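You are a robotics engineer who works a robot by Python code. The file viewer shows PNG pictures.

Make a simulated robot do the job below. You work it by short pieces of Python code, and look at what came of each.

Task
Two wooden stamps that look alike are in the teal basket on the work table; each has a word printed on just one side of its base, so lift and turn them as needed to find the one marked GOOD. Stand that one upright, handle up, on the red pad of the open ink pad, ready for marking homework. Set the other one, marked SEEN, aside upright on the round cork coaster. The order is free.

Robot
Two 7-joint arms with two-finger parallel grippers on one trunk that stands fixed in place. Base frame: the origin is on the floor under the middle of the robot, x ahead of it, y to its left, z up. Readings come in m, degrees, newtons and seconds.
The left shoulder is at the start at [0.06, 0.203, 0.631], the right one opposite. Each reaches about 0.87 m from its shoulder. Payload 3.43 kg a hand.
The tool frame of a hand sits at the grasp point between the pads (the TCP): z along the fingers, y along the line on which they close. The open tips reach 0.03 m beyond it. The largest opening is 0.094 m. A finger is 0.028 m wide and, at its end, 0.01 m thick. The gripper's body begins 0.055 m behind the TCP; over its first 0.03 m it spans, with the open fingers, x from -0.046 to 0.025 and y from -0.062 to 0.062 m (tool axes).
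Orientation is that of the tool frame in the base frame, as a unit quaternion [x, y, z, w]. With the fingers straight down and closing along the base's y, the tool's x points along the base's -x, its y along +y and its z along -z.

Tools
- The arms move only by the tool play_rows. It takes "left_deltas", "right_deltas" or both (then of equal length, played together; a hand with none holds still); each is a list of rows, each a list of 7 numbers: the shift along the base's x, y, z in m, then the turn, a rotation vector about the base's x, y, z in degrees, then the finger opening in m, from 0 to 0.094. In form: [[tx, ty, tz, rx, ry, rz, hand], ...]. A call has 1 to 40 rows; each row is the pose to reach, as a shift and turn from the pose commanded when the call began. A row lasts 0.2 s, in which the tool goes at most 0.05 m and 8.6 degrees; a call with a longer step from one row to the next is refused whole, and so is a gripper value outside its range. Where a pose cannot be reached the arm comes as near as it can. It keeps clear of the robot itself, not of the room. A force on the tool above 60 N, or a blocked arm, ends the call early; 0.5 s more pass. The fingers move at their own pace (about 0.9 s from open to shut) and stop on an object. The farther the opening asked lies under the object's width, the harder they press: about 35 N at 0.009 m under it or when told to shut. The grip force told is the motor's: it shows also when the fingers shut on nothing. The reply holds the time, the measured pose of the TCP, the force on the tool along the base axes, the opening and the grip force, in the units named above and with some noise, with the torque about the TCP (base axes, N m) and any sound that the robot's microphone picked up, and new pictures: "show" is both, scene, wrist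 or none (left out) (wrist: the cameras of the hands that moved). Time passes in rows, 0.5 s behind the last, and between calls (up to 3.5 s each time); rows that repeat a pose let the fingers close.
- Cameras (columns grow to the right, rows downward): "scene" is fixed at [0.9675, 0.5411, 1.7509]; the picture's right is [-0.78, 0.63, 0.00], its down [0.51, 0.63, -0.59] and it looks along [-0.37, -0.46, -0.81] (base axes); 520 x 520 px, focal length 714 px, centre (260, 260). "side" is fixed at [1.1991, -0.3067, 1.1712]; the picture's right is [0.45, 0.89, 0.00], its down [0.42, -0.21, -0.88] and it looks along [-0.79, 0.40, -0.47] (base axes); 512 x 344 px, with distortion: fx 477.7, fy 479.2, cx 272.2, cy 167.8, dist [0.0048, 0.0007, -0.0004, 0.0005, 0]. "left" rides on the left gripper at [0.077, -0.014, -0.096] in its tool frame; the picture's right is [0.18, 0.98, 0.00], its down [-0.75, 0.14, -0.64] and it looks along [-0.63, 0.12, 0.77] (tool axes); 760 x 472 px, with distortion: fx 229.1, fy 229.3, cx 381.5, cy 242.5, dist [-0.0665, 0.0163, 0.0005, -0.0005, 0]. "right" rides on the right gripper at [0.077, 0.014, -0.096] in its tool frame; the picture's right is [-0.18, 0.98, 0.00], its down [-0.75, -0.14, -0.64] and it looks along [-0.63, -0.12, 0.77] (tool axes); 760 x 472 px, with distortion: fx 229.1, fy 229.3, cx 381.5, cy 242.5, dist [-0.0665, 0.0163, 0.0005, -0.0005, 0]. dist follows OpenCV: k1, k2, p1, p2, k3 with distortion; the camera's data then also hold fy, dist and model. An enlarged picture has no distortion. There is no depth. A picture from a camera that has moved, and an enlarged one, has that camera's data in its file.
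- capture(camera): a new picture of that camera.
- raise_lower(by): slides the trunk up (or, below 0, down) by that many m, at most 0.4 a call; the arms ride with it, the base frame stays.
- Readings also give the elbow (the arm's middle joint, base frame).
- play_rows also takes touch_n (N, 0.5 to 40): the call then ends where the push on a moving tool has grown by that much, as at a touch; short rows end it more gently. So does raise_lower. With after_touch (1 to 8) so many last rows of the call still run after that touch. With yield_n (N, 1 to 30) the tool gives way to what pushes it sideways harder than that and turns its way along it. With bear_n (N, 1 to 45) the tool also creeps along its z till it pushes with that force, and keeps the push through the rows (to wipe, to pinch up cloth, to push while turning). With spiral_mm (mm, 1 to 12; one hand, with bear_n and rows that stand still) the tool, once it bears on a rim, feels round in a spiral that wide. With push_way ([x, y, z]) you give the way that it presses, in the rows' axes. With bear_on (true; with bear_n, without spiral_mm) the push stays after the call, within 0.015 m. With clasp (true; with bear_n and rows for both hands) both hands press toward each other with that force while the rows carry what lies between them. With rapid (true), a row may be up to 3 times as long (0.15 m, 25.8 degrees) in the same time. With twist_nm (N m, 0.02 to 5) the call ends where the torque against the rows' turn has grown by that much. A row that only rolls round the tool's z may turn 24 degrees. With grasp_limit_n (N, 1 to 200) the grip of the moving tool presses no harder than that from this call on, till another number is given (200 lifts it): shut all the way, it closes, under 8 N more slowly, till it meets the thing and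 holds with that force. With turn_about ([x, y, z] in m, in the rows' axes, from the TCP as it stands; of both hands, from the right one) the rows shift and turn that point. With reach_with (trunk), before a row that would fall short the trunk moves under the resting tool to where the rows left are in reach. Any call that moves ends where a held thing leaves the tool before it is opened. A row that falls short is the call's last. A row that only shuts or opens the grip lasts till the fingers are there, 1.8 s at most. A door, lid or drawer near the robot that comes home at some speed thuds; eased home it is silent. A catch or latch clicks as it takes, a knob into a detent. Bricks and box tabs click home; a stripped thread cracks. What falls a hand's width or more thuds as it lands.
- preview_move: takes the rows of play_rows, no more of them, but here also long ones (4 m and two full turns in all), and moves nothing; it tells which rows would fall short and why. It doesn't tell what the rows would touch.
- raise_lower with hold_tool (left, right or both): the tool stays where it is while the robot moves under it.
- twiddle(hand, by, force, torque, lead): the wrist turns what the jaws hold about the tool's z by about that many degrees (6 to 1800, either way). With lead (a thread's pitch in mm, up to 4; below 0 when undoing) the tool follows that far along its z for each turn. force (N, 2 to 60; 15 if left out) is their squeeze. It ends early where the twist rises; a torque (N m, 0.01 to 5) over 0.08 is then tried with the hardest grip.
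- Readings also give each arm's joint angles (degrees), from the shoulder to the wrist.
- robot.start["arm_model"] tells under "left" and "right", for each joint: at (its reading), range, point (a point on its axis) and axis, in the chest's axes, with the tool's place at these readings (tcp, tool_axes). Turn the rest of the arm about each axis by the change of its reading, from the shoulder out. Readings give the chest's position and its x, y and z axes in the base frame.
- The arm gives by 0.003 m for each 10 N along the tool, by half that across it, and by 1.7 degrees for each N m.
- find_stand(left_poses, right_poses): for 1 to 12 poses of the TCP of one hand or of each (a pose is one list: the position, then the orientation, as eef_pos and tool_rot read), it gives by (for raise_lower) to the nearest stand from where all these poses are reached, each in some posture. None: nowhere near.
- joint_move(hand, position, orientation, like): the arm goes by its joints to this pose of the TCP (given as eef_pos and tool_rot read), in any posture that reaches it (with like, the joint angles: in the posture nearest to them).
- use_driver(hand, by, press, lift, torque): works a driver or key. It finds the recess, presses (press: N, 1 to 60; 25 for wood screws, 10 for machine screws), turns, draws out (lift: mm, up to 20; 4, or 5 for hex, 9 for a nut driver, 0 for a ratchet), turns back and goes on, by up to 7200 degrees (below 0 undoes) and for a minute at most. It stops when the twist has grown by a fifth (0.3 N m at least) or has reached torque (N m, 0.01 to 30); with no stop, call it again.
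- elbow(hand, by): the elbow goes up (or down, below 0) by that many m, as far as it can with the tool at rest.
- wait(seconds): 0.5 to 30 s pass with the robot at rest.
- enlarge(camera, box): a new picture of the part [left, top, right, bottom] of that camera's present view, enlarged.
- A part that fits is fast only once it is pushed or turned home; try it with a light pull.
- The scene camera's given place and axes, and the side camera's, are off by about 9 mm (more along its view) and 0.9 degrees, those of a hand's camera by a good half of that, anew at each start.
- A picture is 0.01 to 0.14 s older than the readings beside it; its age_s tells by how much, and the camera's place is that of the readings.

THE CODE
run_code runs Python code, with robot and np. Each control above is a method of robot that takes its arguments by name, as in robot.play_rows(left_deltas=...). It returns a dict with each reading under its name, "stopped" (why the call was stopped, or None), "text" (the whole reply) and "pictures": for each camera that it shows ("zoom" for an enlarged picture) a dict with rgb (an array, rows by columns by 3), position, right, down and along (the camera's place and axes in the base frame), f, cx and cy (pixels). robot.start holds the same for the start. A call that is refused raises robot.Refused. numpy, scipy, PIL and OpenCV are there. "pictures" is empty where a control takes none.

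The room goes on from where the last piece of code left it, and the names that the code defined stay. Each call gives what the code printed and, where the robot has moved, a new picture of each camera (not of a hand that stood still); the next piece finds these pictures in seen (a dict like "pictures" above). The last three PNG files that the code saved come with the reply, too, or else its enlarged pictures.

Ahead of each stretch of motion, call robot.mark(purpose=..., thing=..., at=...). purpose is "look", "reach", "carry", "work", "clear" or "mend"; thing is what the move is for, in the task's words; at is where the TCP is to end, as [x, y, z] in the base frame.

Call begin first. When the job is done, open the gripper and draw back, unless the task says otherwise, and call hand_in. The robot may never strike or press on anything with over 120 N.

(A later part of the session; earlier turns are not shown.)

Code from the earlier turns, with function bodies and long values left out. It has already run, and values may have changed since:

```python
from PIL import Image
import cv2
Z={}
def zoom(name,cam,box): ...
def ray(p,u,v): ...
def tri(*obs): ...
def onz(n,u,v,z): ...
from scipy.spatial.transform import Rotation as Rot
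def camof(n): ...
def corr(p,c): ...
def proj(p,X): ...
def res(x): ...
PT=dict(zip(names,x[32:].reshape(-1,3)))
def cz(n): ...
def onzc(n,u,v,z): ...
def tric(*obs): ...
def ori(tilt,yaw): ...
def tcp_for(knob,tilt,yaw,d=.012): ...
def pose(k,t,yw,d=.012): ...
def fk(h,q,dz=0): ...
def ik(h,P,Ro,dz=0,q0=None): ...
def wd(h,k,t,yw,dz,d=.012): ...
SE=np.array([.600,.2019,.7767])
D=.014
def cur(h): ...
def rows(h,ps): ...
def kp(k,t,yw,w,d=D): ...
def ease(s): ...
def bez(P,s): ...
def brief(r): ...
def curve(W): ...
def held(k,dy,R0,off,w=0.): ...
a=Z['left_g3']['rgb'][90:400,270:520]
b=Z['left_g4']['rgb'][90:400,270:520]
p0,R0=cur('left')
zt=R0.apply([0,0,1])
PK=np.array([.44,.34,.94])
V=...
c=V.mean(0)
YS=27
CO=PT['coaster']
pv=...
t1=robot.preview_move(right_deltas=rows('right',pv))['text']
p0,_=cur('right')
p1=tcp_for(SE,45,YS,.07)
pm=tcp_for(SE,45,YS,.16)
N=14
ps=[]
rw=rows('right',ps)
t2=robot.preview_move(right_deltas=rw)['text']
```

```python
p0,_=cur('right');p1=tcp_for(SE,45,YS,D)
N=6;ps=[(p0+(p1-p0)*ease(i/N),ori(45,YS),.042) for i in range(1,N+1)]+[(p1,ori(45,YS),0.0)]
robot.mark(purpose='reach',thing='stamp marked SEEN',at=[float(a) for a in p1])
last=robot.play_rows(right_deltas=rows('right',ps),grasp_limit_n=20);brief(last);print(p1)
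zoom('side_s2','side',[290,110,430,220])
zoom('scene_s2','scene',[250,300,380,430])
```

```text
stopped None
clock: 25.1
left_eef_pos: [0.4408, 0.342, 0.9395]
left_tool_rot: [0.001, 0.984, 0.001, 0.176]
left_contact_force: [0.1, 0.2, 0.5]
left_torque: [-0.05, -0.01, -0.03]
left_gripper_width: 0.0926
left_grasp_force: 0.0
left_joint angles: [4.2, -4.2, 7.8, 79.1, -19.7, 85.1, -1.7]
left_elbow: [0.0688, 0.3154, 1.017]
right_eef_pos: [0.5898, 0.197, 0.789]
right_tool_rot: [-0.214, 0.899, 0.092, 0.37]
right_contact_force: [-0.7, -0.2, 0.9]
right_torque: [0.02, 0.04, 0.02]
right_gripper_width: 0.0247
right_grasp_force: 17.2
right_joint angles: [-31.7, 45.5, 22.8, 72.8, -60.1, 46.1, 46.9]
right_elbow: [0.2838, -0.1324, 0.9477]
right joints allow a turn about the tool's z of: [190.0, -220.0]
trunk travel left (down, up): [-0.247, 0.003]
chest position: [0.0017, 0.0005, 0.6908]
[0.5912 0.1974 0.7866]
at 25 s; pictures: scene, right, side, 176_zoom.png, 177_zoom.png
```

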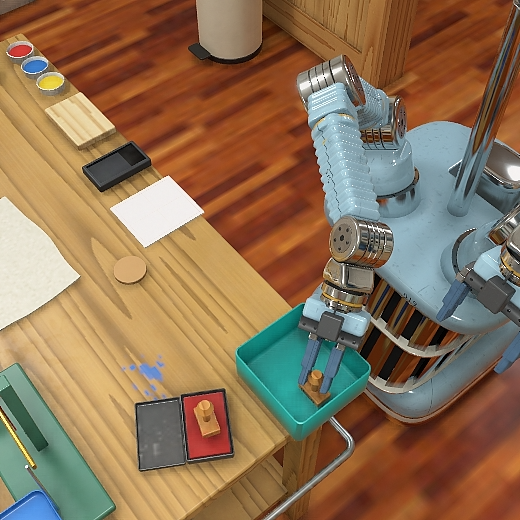

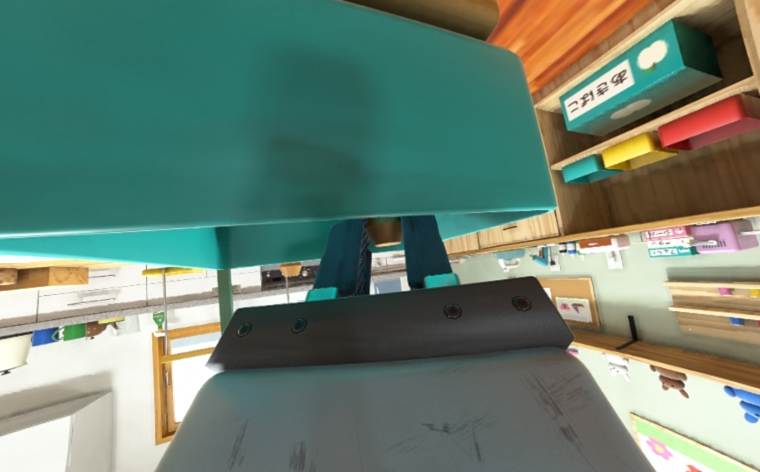

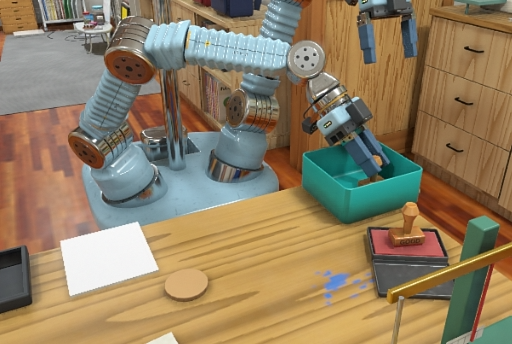

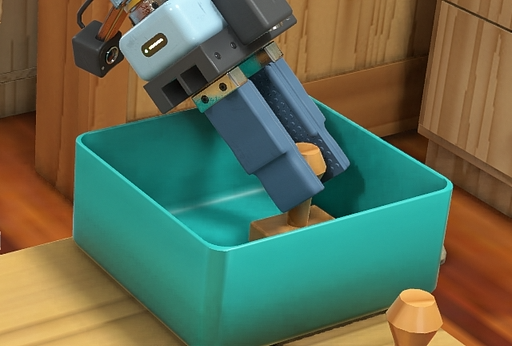

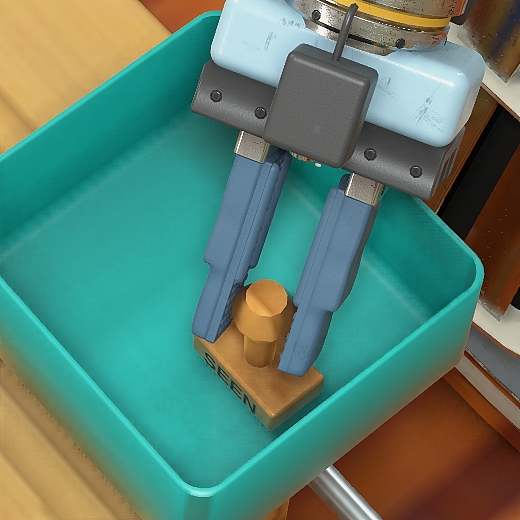

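```python
pS,RS=cur('right');offS=RS.inv().apply(SE-pS);print(offS)
DYS=-27
cs=curve([SE,[.6,.198,.82],[.603,.17,.857],[.615,.10,.868],[.647,-.02,.86],[.686,-.15,.828],[CO[0],CO[1],.790]])
N=20;ps=[held(cs(ease(i/N)),DYS*ease((ease(i/N)-.12)/.88),RS,offS) for i in range(1,N+1)]
rw=rows('right',ps);pv=robot.preview_move(right_deltas=rw)['text'];print(pv,np.linalg.norm(np.diff(np.array(rw)[:,:3],axis=0),axis=1).max())
if pv.startswith('every'):
    robot.mark(purpose='carry',thing='stamp marked SEEN',at=[float(a) for a in held([CO[0],CO[1],.779],DYS,RS,offS)[0]])
    last=robot.play_rows(right_deltas=rw);brief(last);print(ps[-1][0])
    zoom('right_s3','right',[270,70,510,280])
    zoom('side_s3','side',[125,220,250,310])
    zoom('scene_s3','scene',[80,205,180,305])
```

```text
[ 0.0006 -0.0003  0.0167]
every row is in reach 0.03700597608577722
stopped None
clock: 30.0
left_eef_pos: [0.4409, 0.3415, 0.9396]
left_tool_rot: [0.0, 0.985, 0.0, 0.175]
left_contact_force: [0.4, -0.4, -1.1]
left_torque: [-0.01, -0.01, 0.02]
left_gripper_width: 0.0926
left_grasp_force: 0.1
left_joint angles: [4.3, -4.2, 7.8, 79.0, -19.7, 85.2, -1.8]
left_elbow: [0.0688, 0.3154, 1.017]
right_eef_pos: [0.6855, -0.1841, 0.8]
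right_tool_rot: [-0.002, 0.923, 0.003, 0.384]
right_contact_force: [0.2, 0.3, 0.3]
right_torque: [-0.03, -0.02, 0.02]
right_gripper_width: 0.0247
right_grasp_force: 17.0
right_joint angles: [0.3, 25.5, 18.0, 83.0, -52.5, 39.7, 36.4]
right_elbow: [0.2397, -0.2939, 0.9702]
right joints allow a turn about the tool's z of: [210.0, -220.0]
trunk travel left (down, up): [-0.247, 0.003]
chest position: [0.0018, -0.0002, 0.6902]
[ 0.6845 -0.1843  0.8023]
at 30 s; pictures: scene, right, side, 181_zoom.png, 182_zoom.png, 183_zoom.png
```

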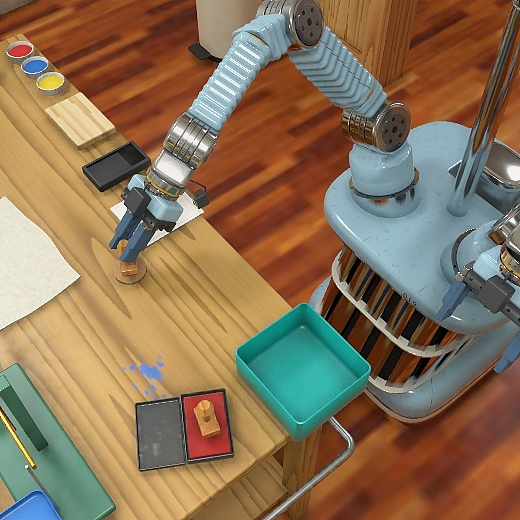

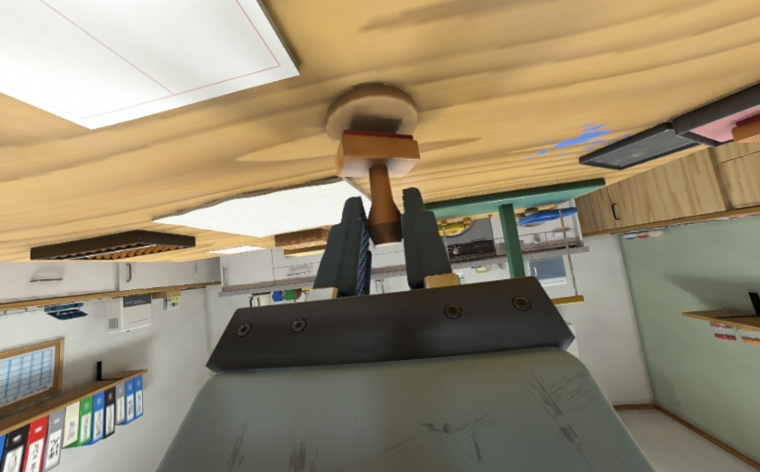

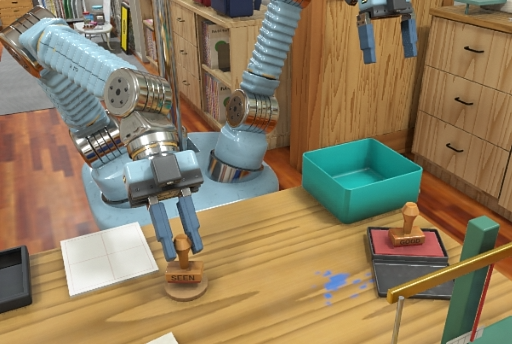

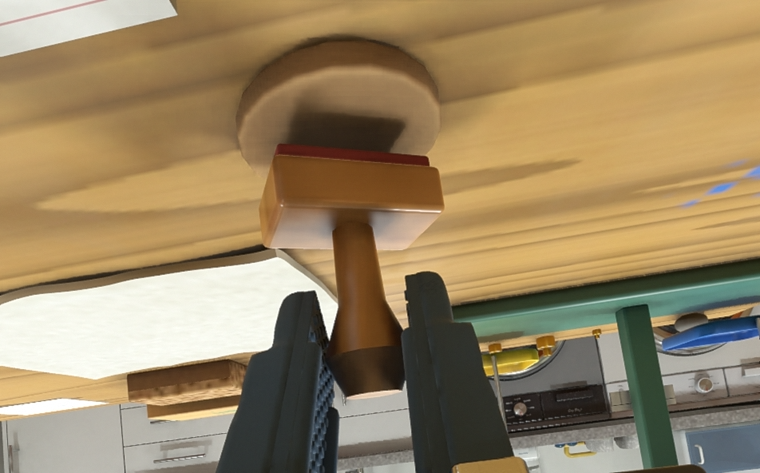

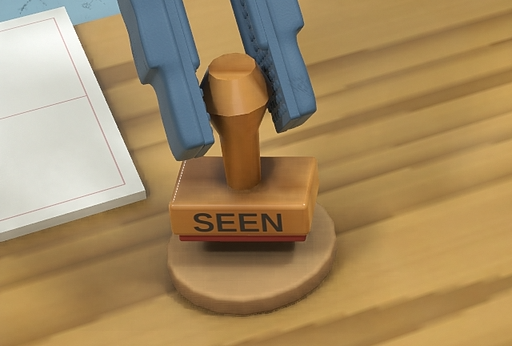

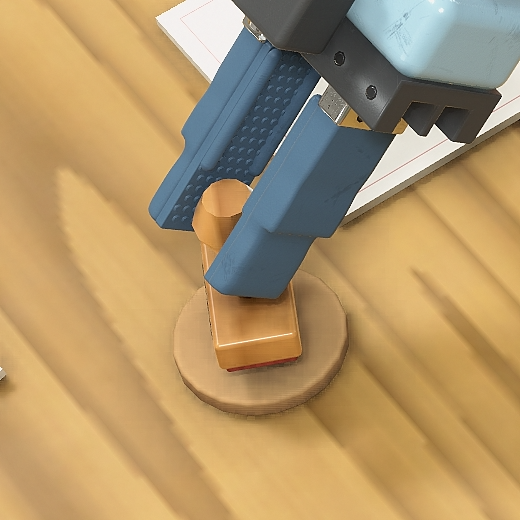

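```python
print('top',tric(('scene_s3',226,198),('side_s3',232,67)),CO)
p,R=cur('right')
robot.mark(purpose='carry',thing='stamp marked SEEN',at=[float(a) for a in p+[-.001,0,-.0085]])
rw=[[-.001*min(1,d/.006),0,-d,0,0,0,0] for d in (.0025,.005,.0068,.008,.0092,.0104,.0116,.0128,.014)]
last=robot.play_rows(right_deltas=rw,touch_n=2.5);brief(last)
zoom('right_s4','right',[310,85,440,200])
zoom('side_s4','side',[125,220,250,310])
zoom('scene_s4','scene',[80,205,180,305])
```

```text
top (array([ 0.6958, -0.1839,  0.8017]), array([0.0004, 0.0004])) [ 0.6958 -0.1846  0.7248]
stopped stopped in row 8 (right hand): the force on the tool changed by as much as was asked; the commanded pose now lies on the row's line, as far along as the tool got
clock: 32.0
left_eef_pos: [0.4409, 0.3414, 0.9396]
left_tool_rot: [0.0, 0.985, 0.0, 0.175]
left_contact_force: [0.1, 0.6, 0.7]
left_torque: [0.02, -0.01, 0.01]
left_gripper_width: 0.0926
left_grasp_force: 0.1
left_joint angles: [4.3, -4.2, 7.8, 79.0, -19.7, 85.2, -1.8]
left_elbow: [0.0688, 0.3154, 1.017]
right_eef_pos: [0.6843, -0.1821, 0.7922]
right_tool_rot: [-0.002, 0.923, 0.004, 0.384]
right_contact_force: [-0.1, 0.5, 1.0]
right_torque: [0.05, 0.01, 0.02]
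right_gripper_width: 0.0247
right_grasp_force: 17.1
right_joint angles: [0.2, 25.6, 17.3, 84.4, -53.3, 38.3, 37.7]
right_elbow: [0.241, -0.2946, 0.9728]
right joints allow a turn about the tool's z of: [210.0, -220.0]
trunk travel left (down, up): [-0.246, 0.004]
chest position: [0.0018, -0.0001, 0.6902]
stopped in row 8 (right hand): the force on the tool changed by as much as was asked; the commanded pose now lies on the row's line, as far along as the tool got
at 32 s; pictures: scene, right, side, 186_zoom.png, 187_zoom.png, 188_zoom.png
```

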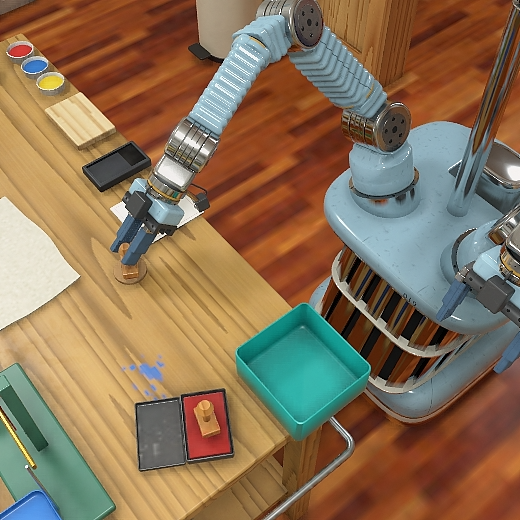

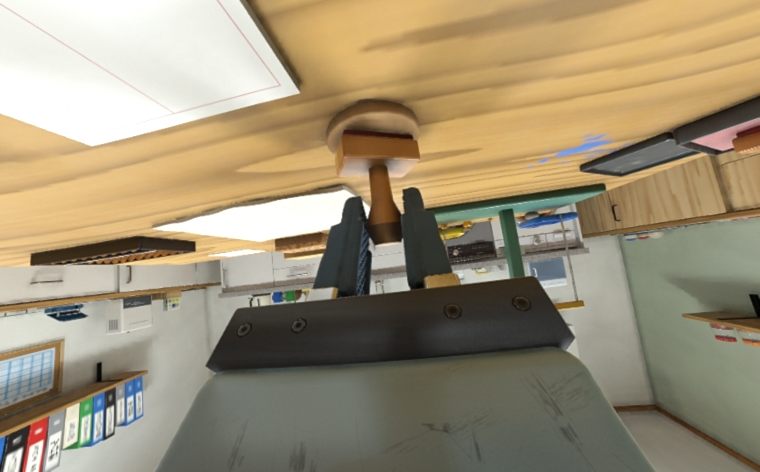

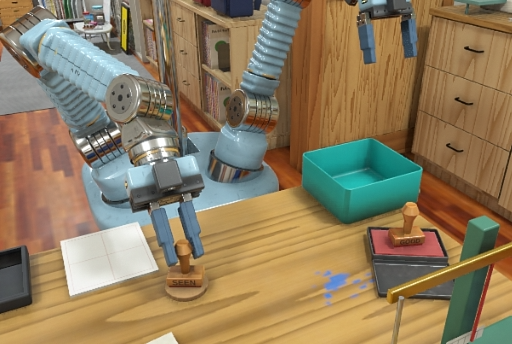

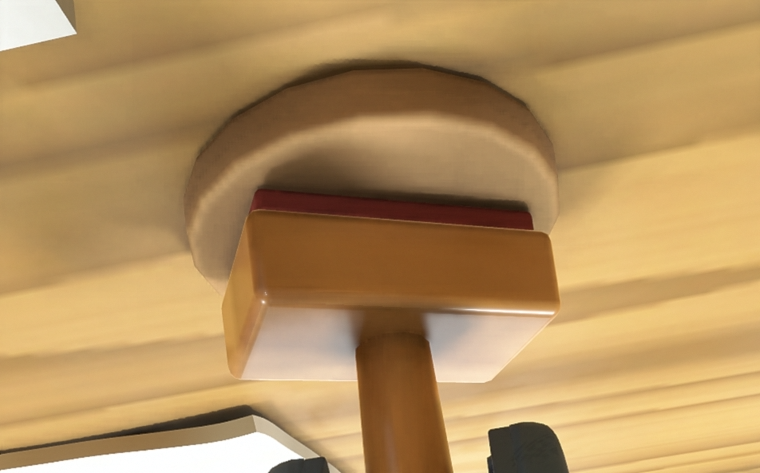

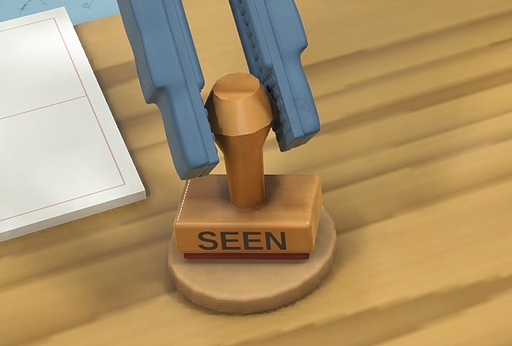

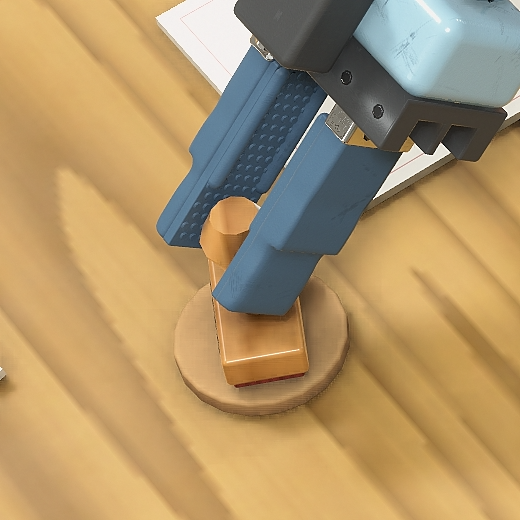

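```python
p0,R0=cur('right');zt=R0.apply([0,0,1]);p1=p0-.17*zt+[0,0,.01]
N=9;ps=[(p0,R0,.05)]+[(p0+(p1-p0)*ease(i/N),R0,.05+.044*ease(i/N)) for i in range(1,N+1)]
robot.mark(purpose='clear',thing='stamp marked SEEN',at=[float(a) for a in p1])
last=robot.play_rows(right_deltas=rows('right',ps));brief(last)
zoom('side_e','side',[140,130,480,330])
zoom('scene_ec','scene',[90,230,170,310])
zoom('scene_ep','scene',[125,370,245,490])
```

```text
stopped None
clock: 34.8
left_eef_pos: [0.4409, 0.3414, 0.9396]
left_tool_rot: [0.0, 0.985, 0.0, 0.175]
left_contact_force: [-0.3, -0.7, -0.2]
left_torque: [0.02, 0.0, -0.04]
left_gripper_width: 0.0926
left_grasp_force: 0.0
left_joint angles: [4.3, -4.1, 7.8, 78.9, -19.7, 85.2, -1.8]
left_elbow: [0.0712, 0.3153, 1.0146]
right_eef_pos: [0.5642, -0.1848, 0.9213]
right_tool_rot: [0.003, 0.924, 0.005, 0.383]
right_contact_force: [-0.5, 0.4, 0.4]
right_torque: [0.01, -0.01, 0.0]
right_gripper_width: 0.0923
right_grasp_force: 0.1
right_joint angles: [-1.9, 5.4, 22.0, 89.7, -41.3, 52.8, 31.1]
right_elbow: [0.1257, -0.3065, 1.0152]
right joints allow a turn about the tool's z of: [140.0, -200.0]
trunk travel left (down, up): [-0.246, 0.004]
chest position: [0.0015, -0.0002, 0.6902]
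at 35 s; pictures: scene, right, side, 191_zoom.png, 192_zoom.png, 193_zoom.png
```

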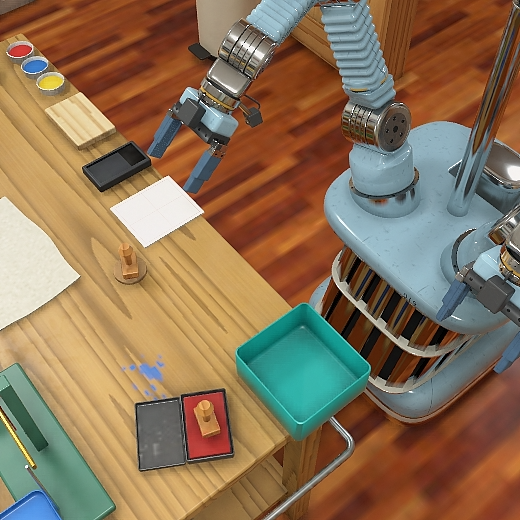

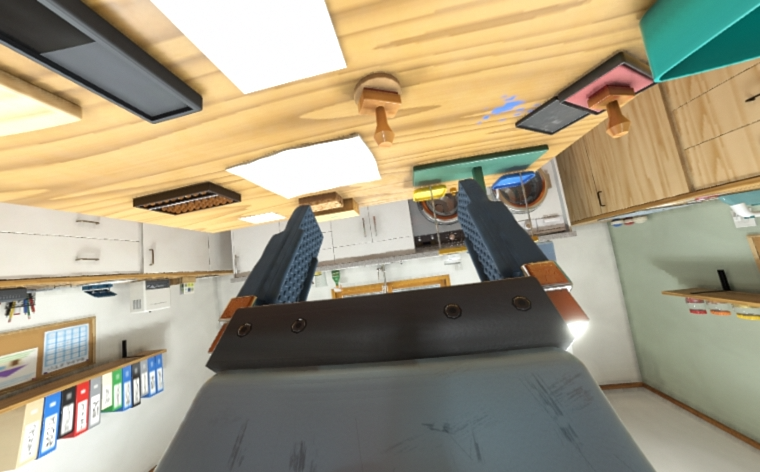

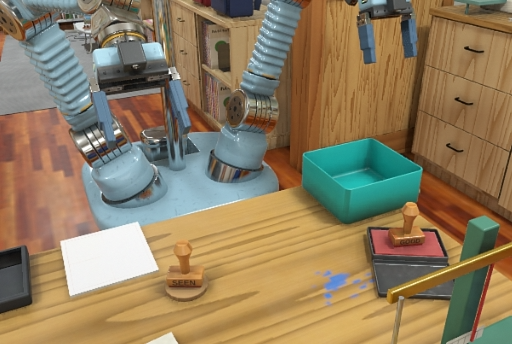

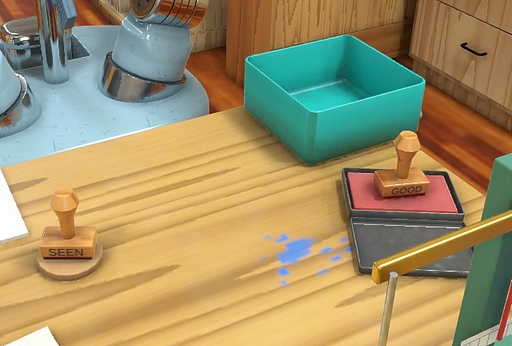

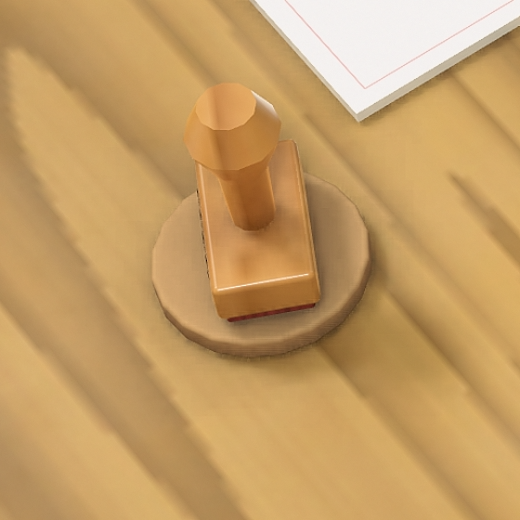

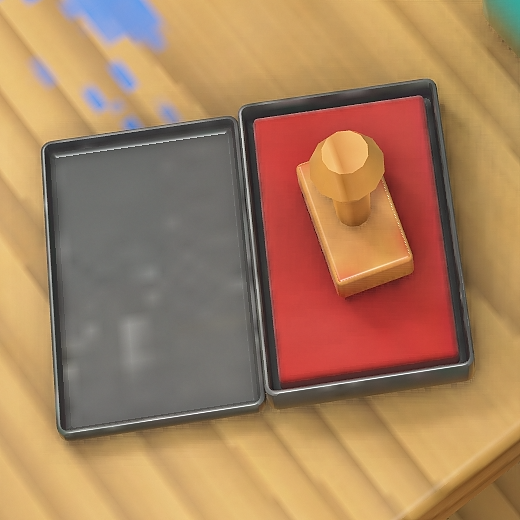

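Request:
hand_in()

```text
Handed in.
```

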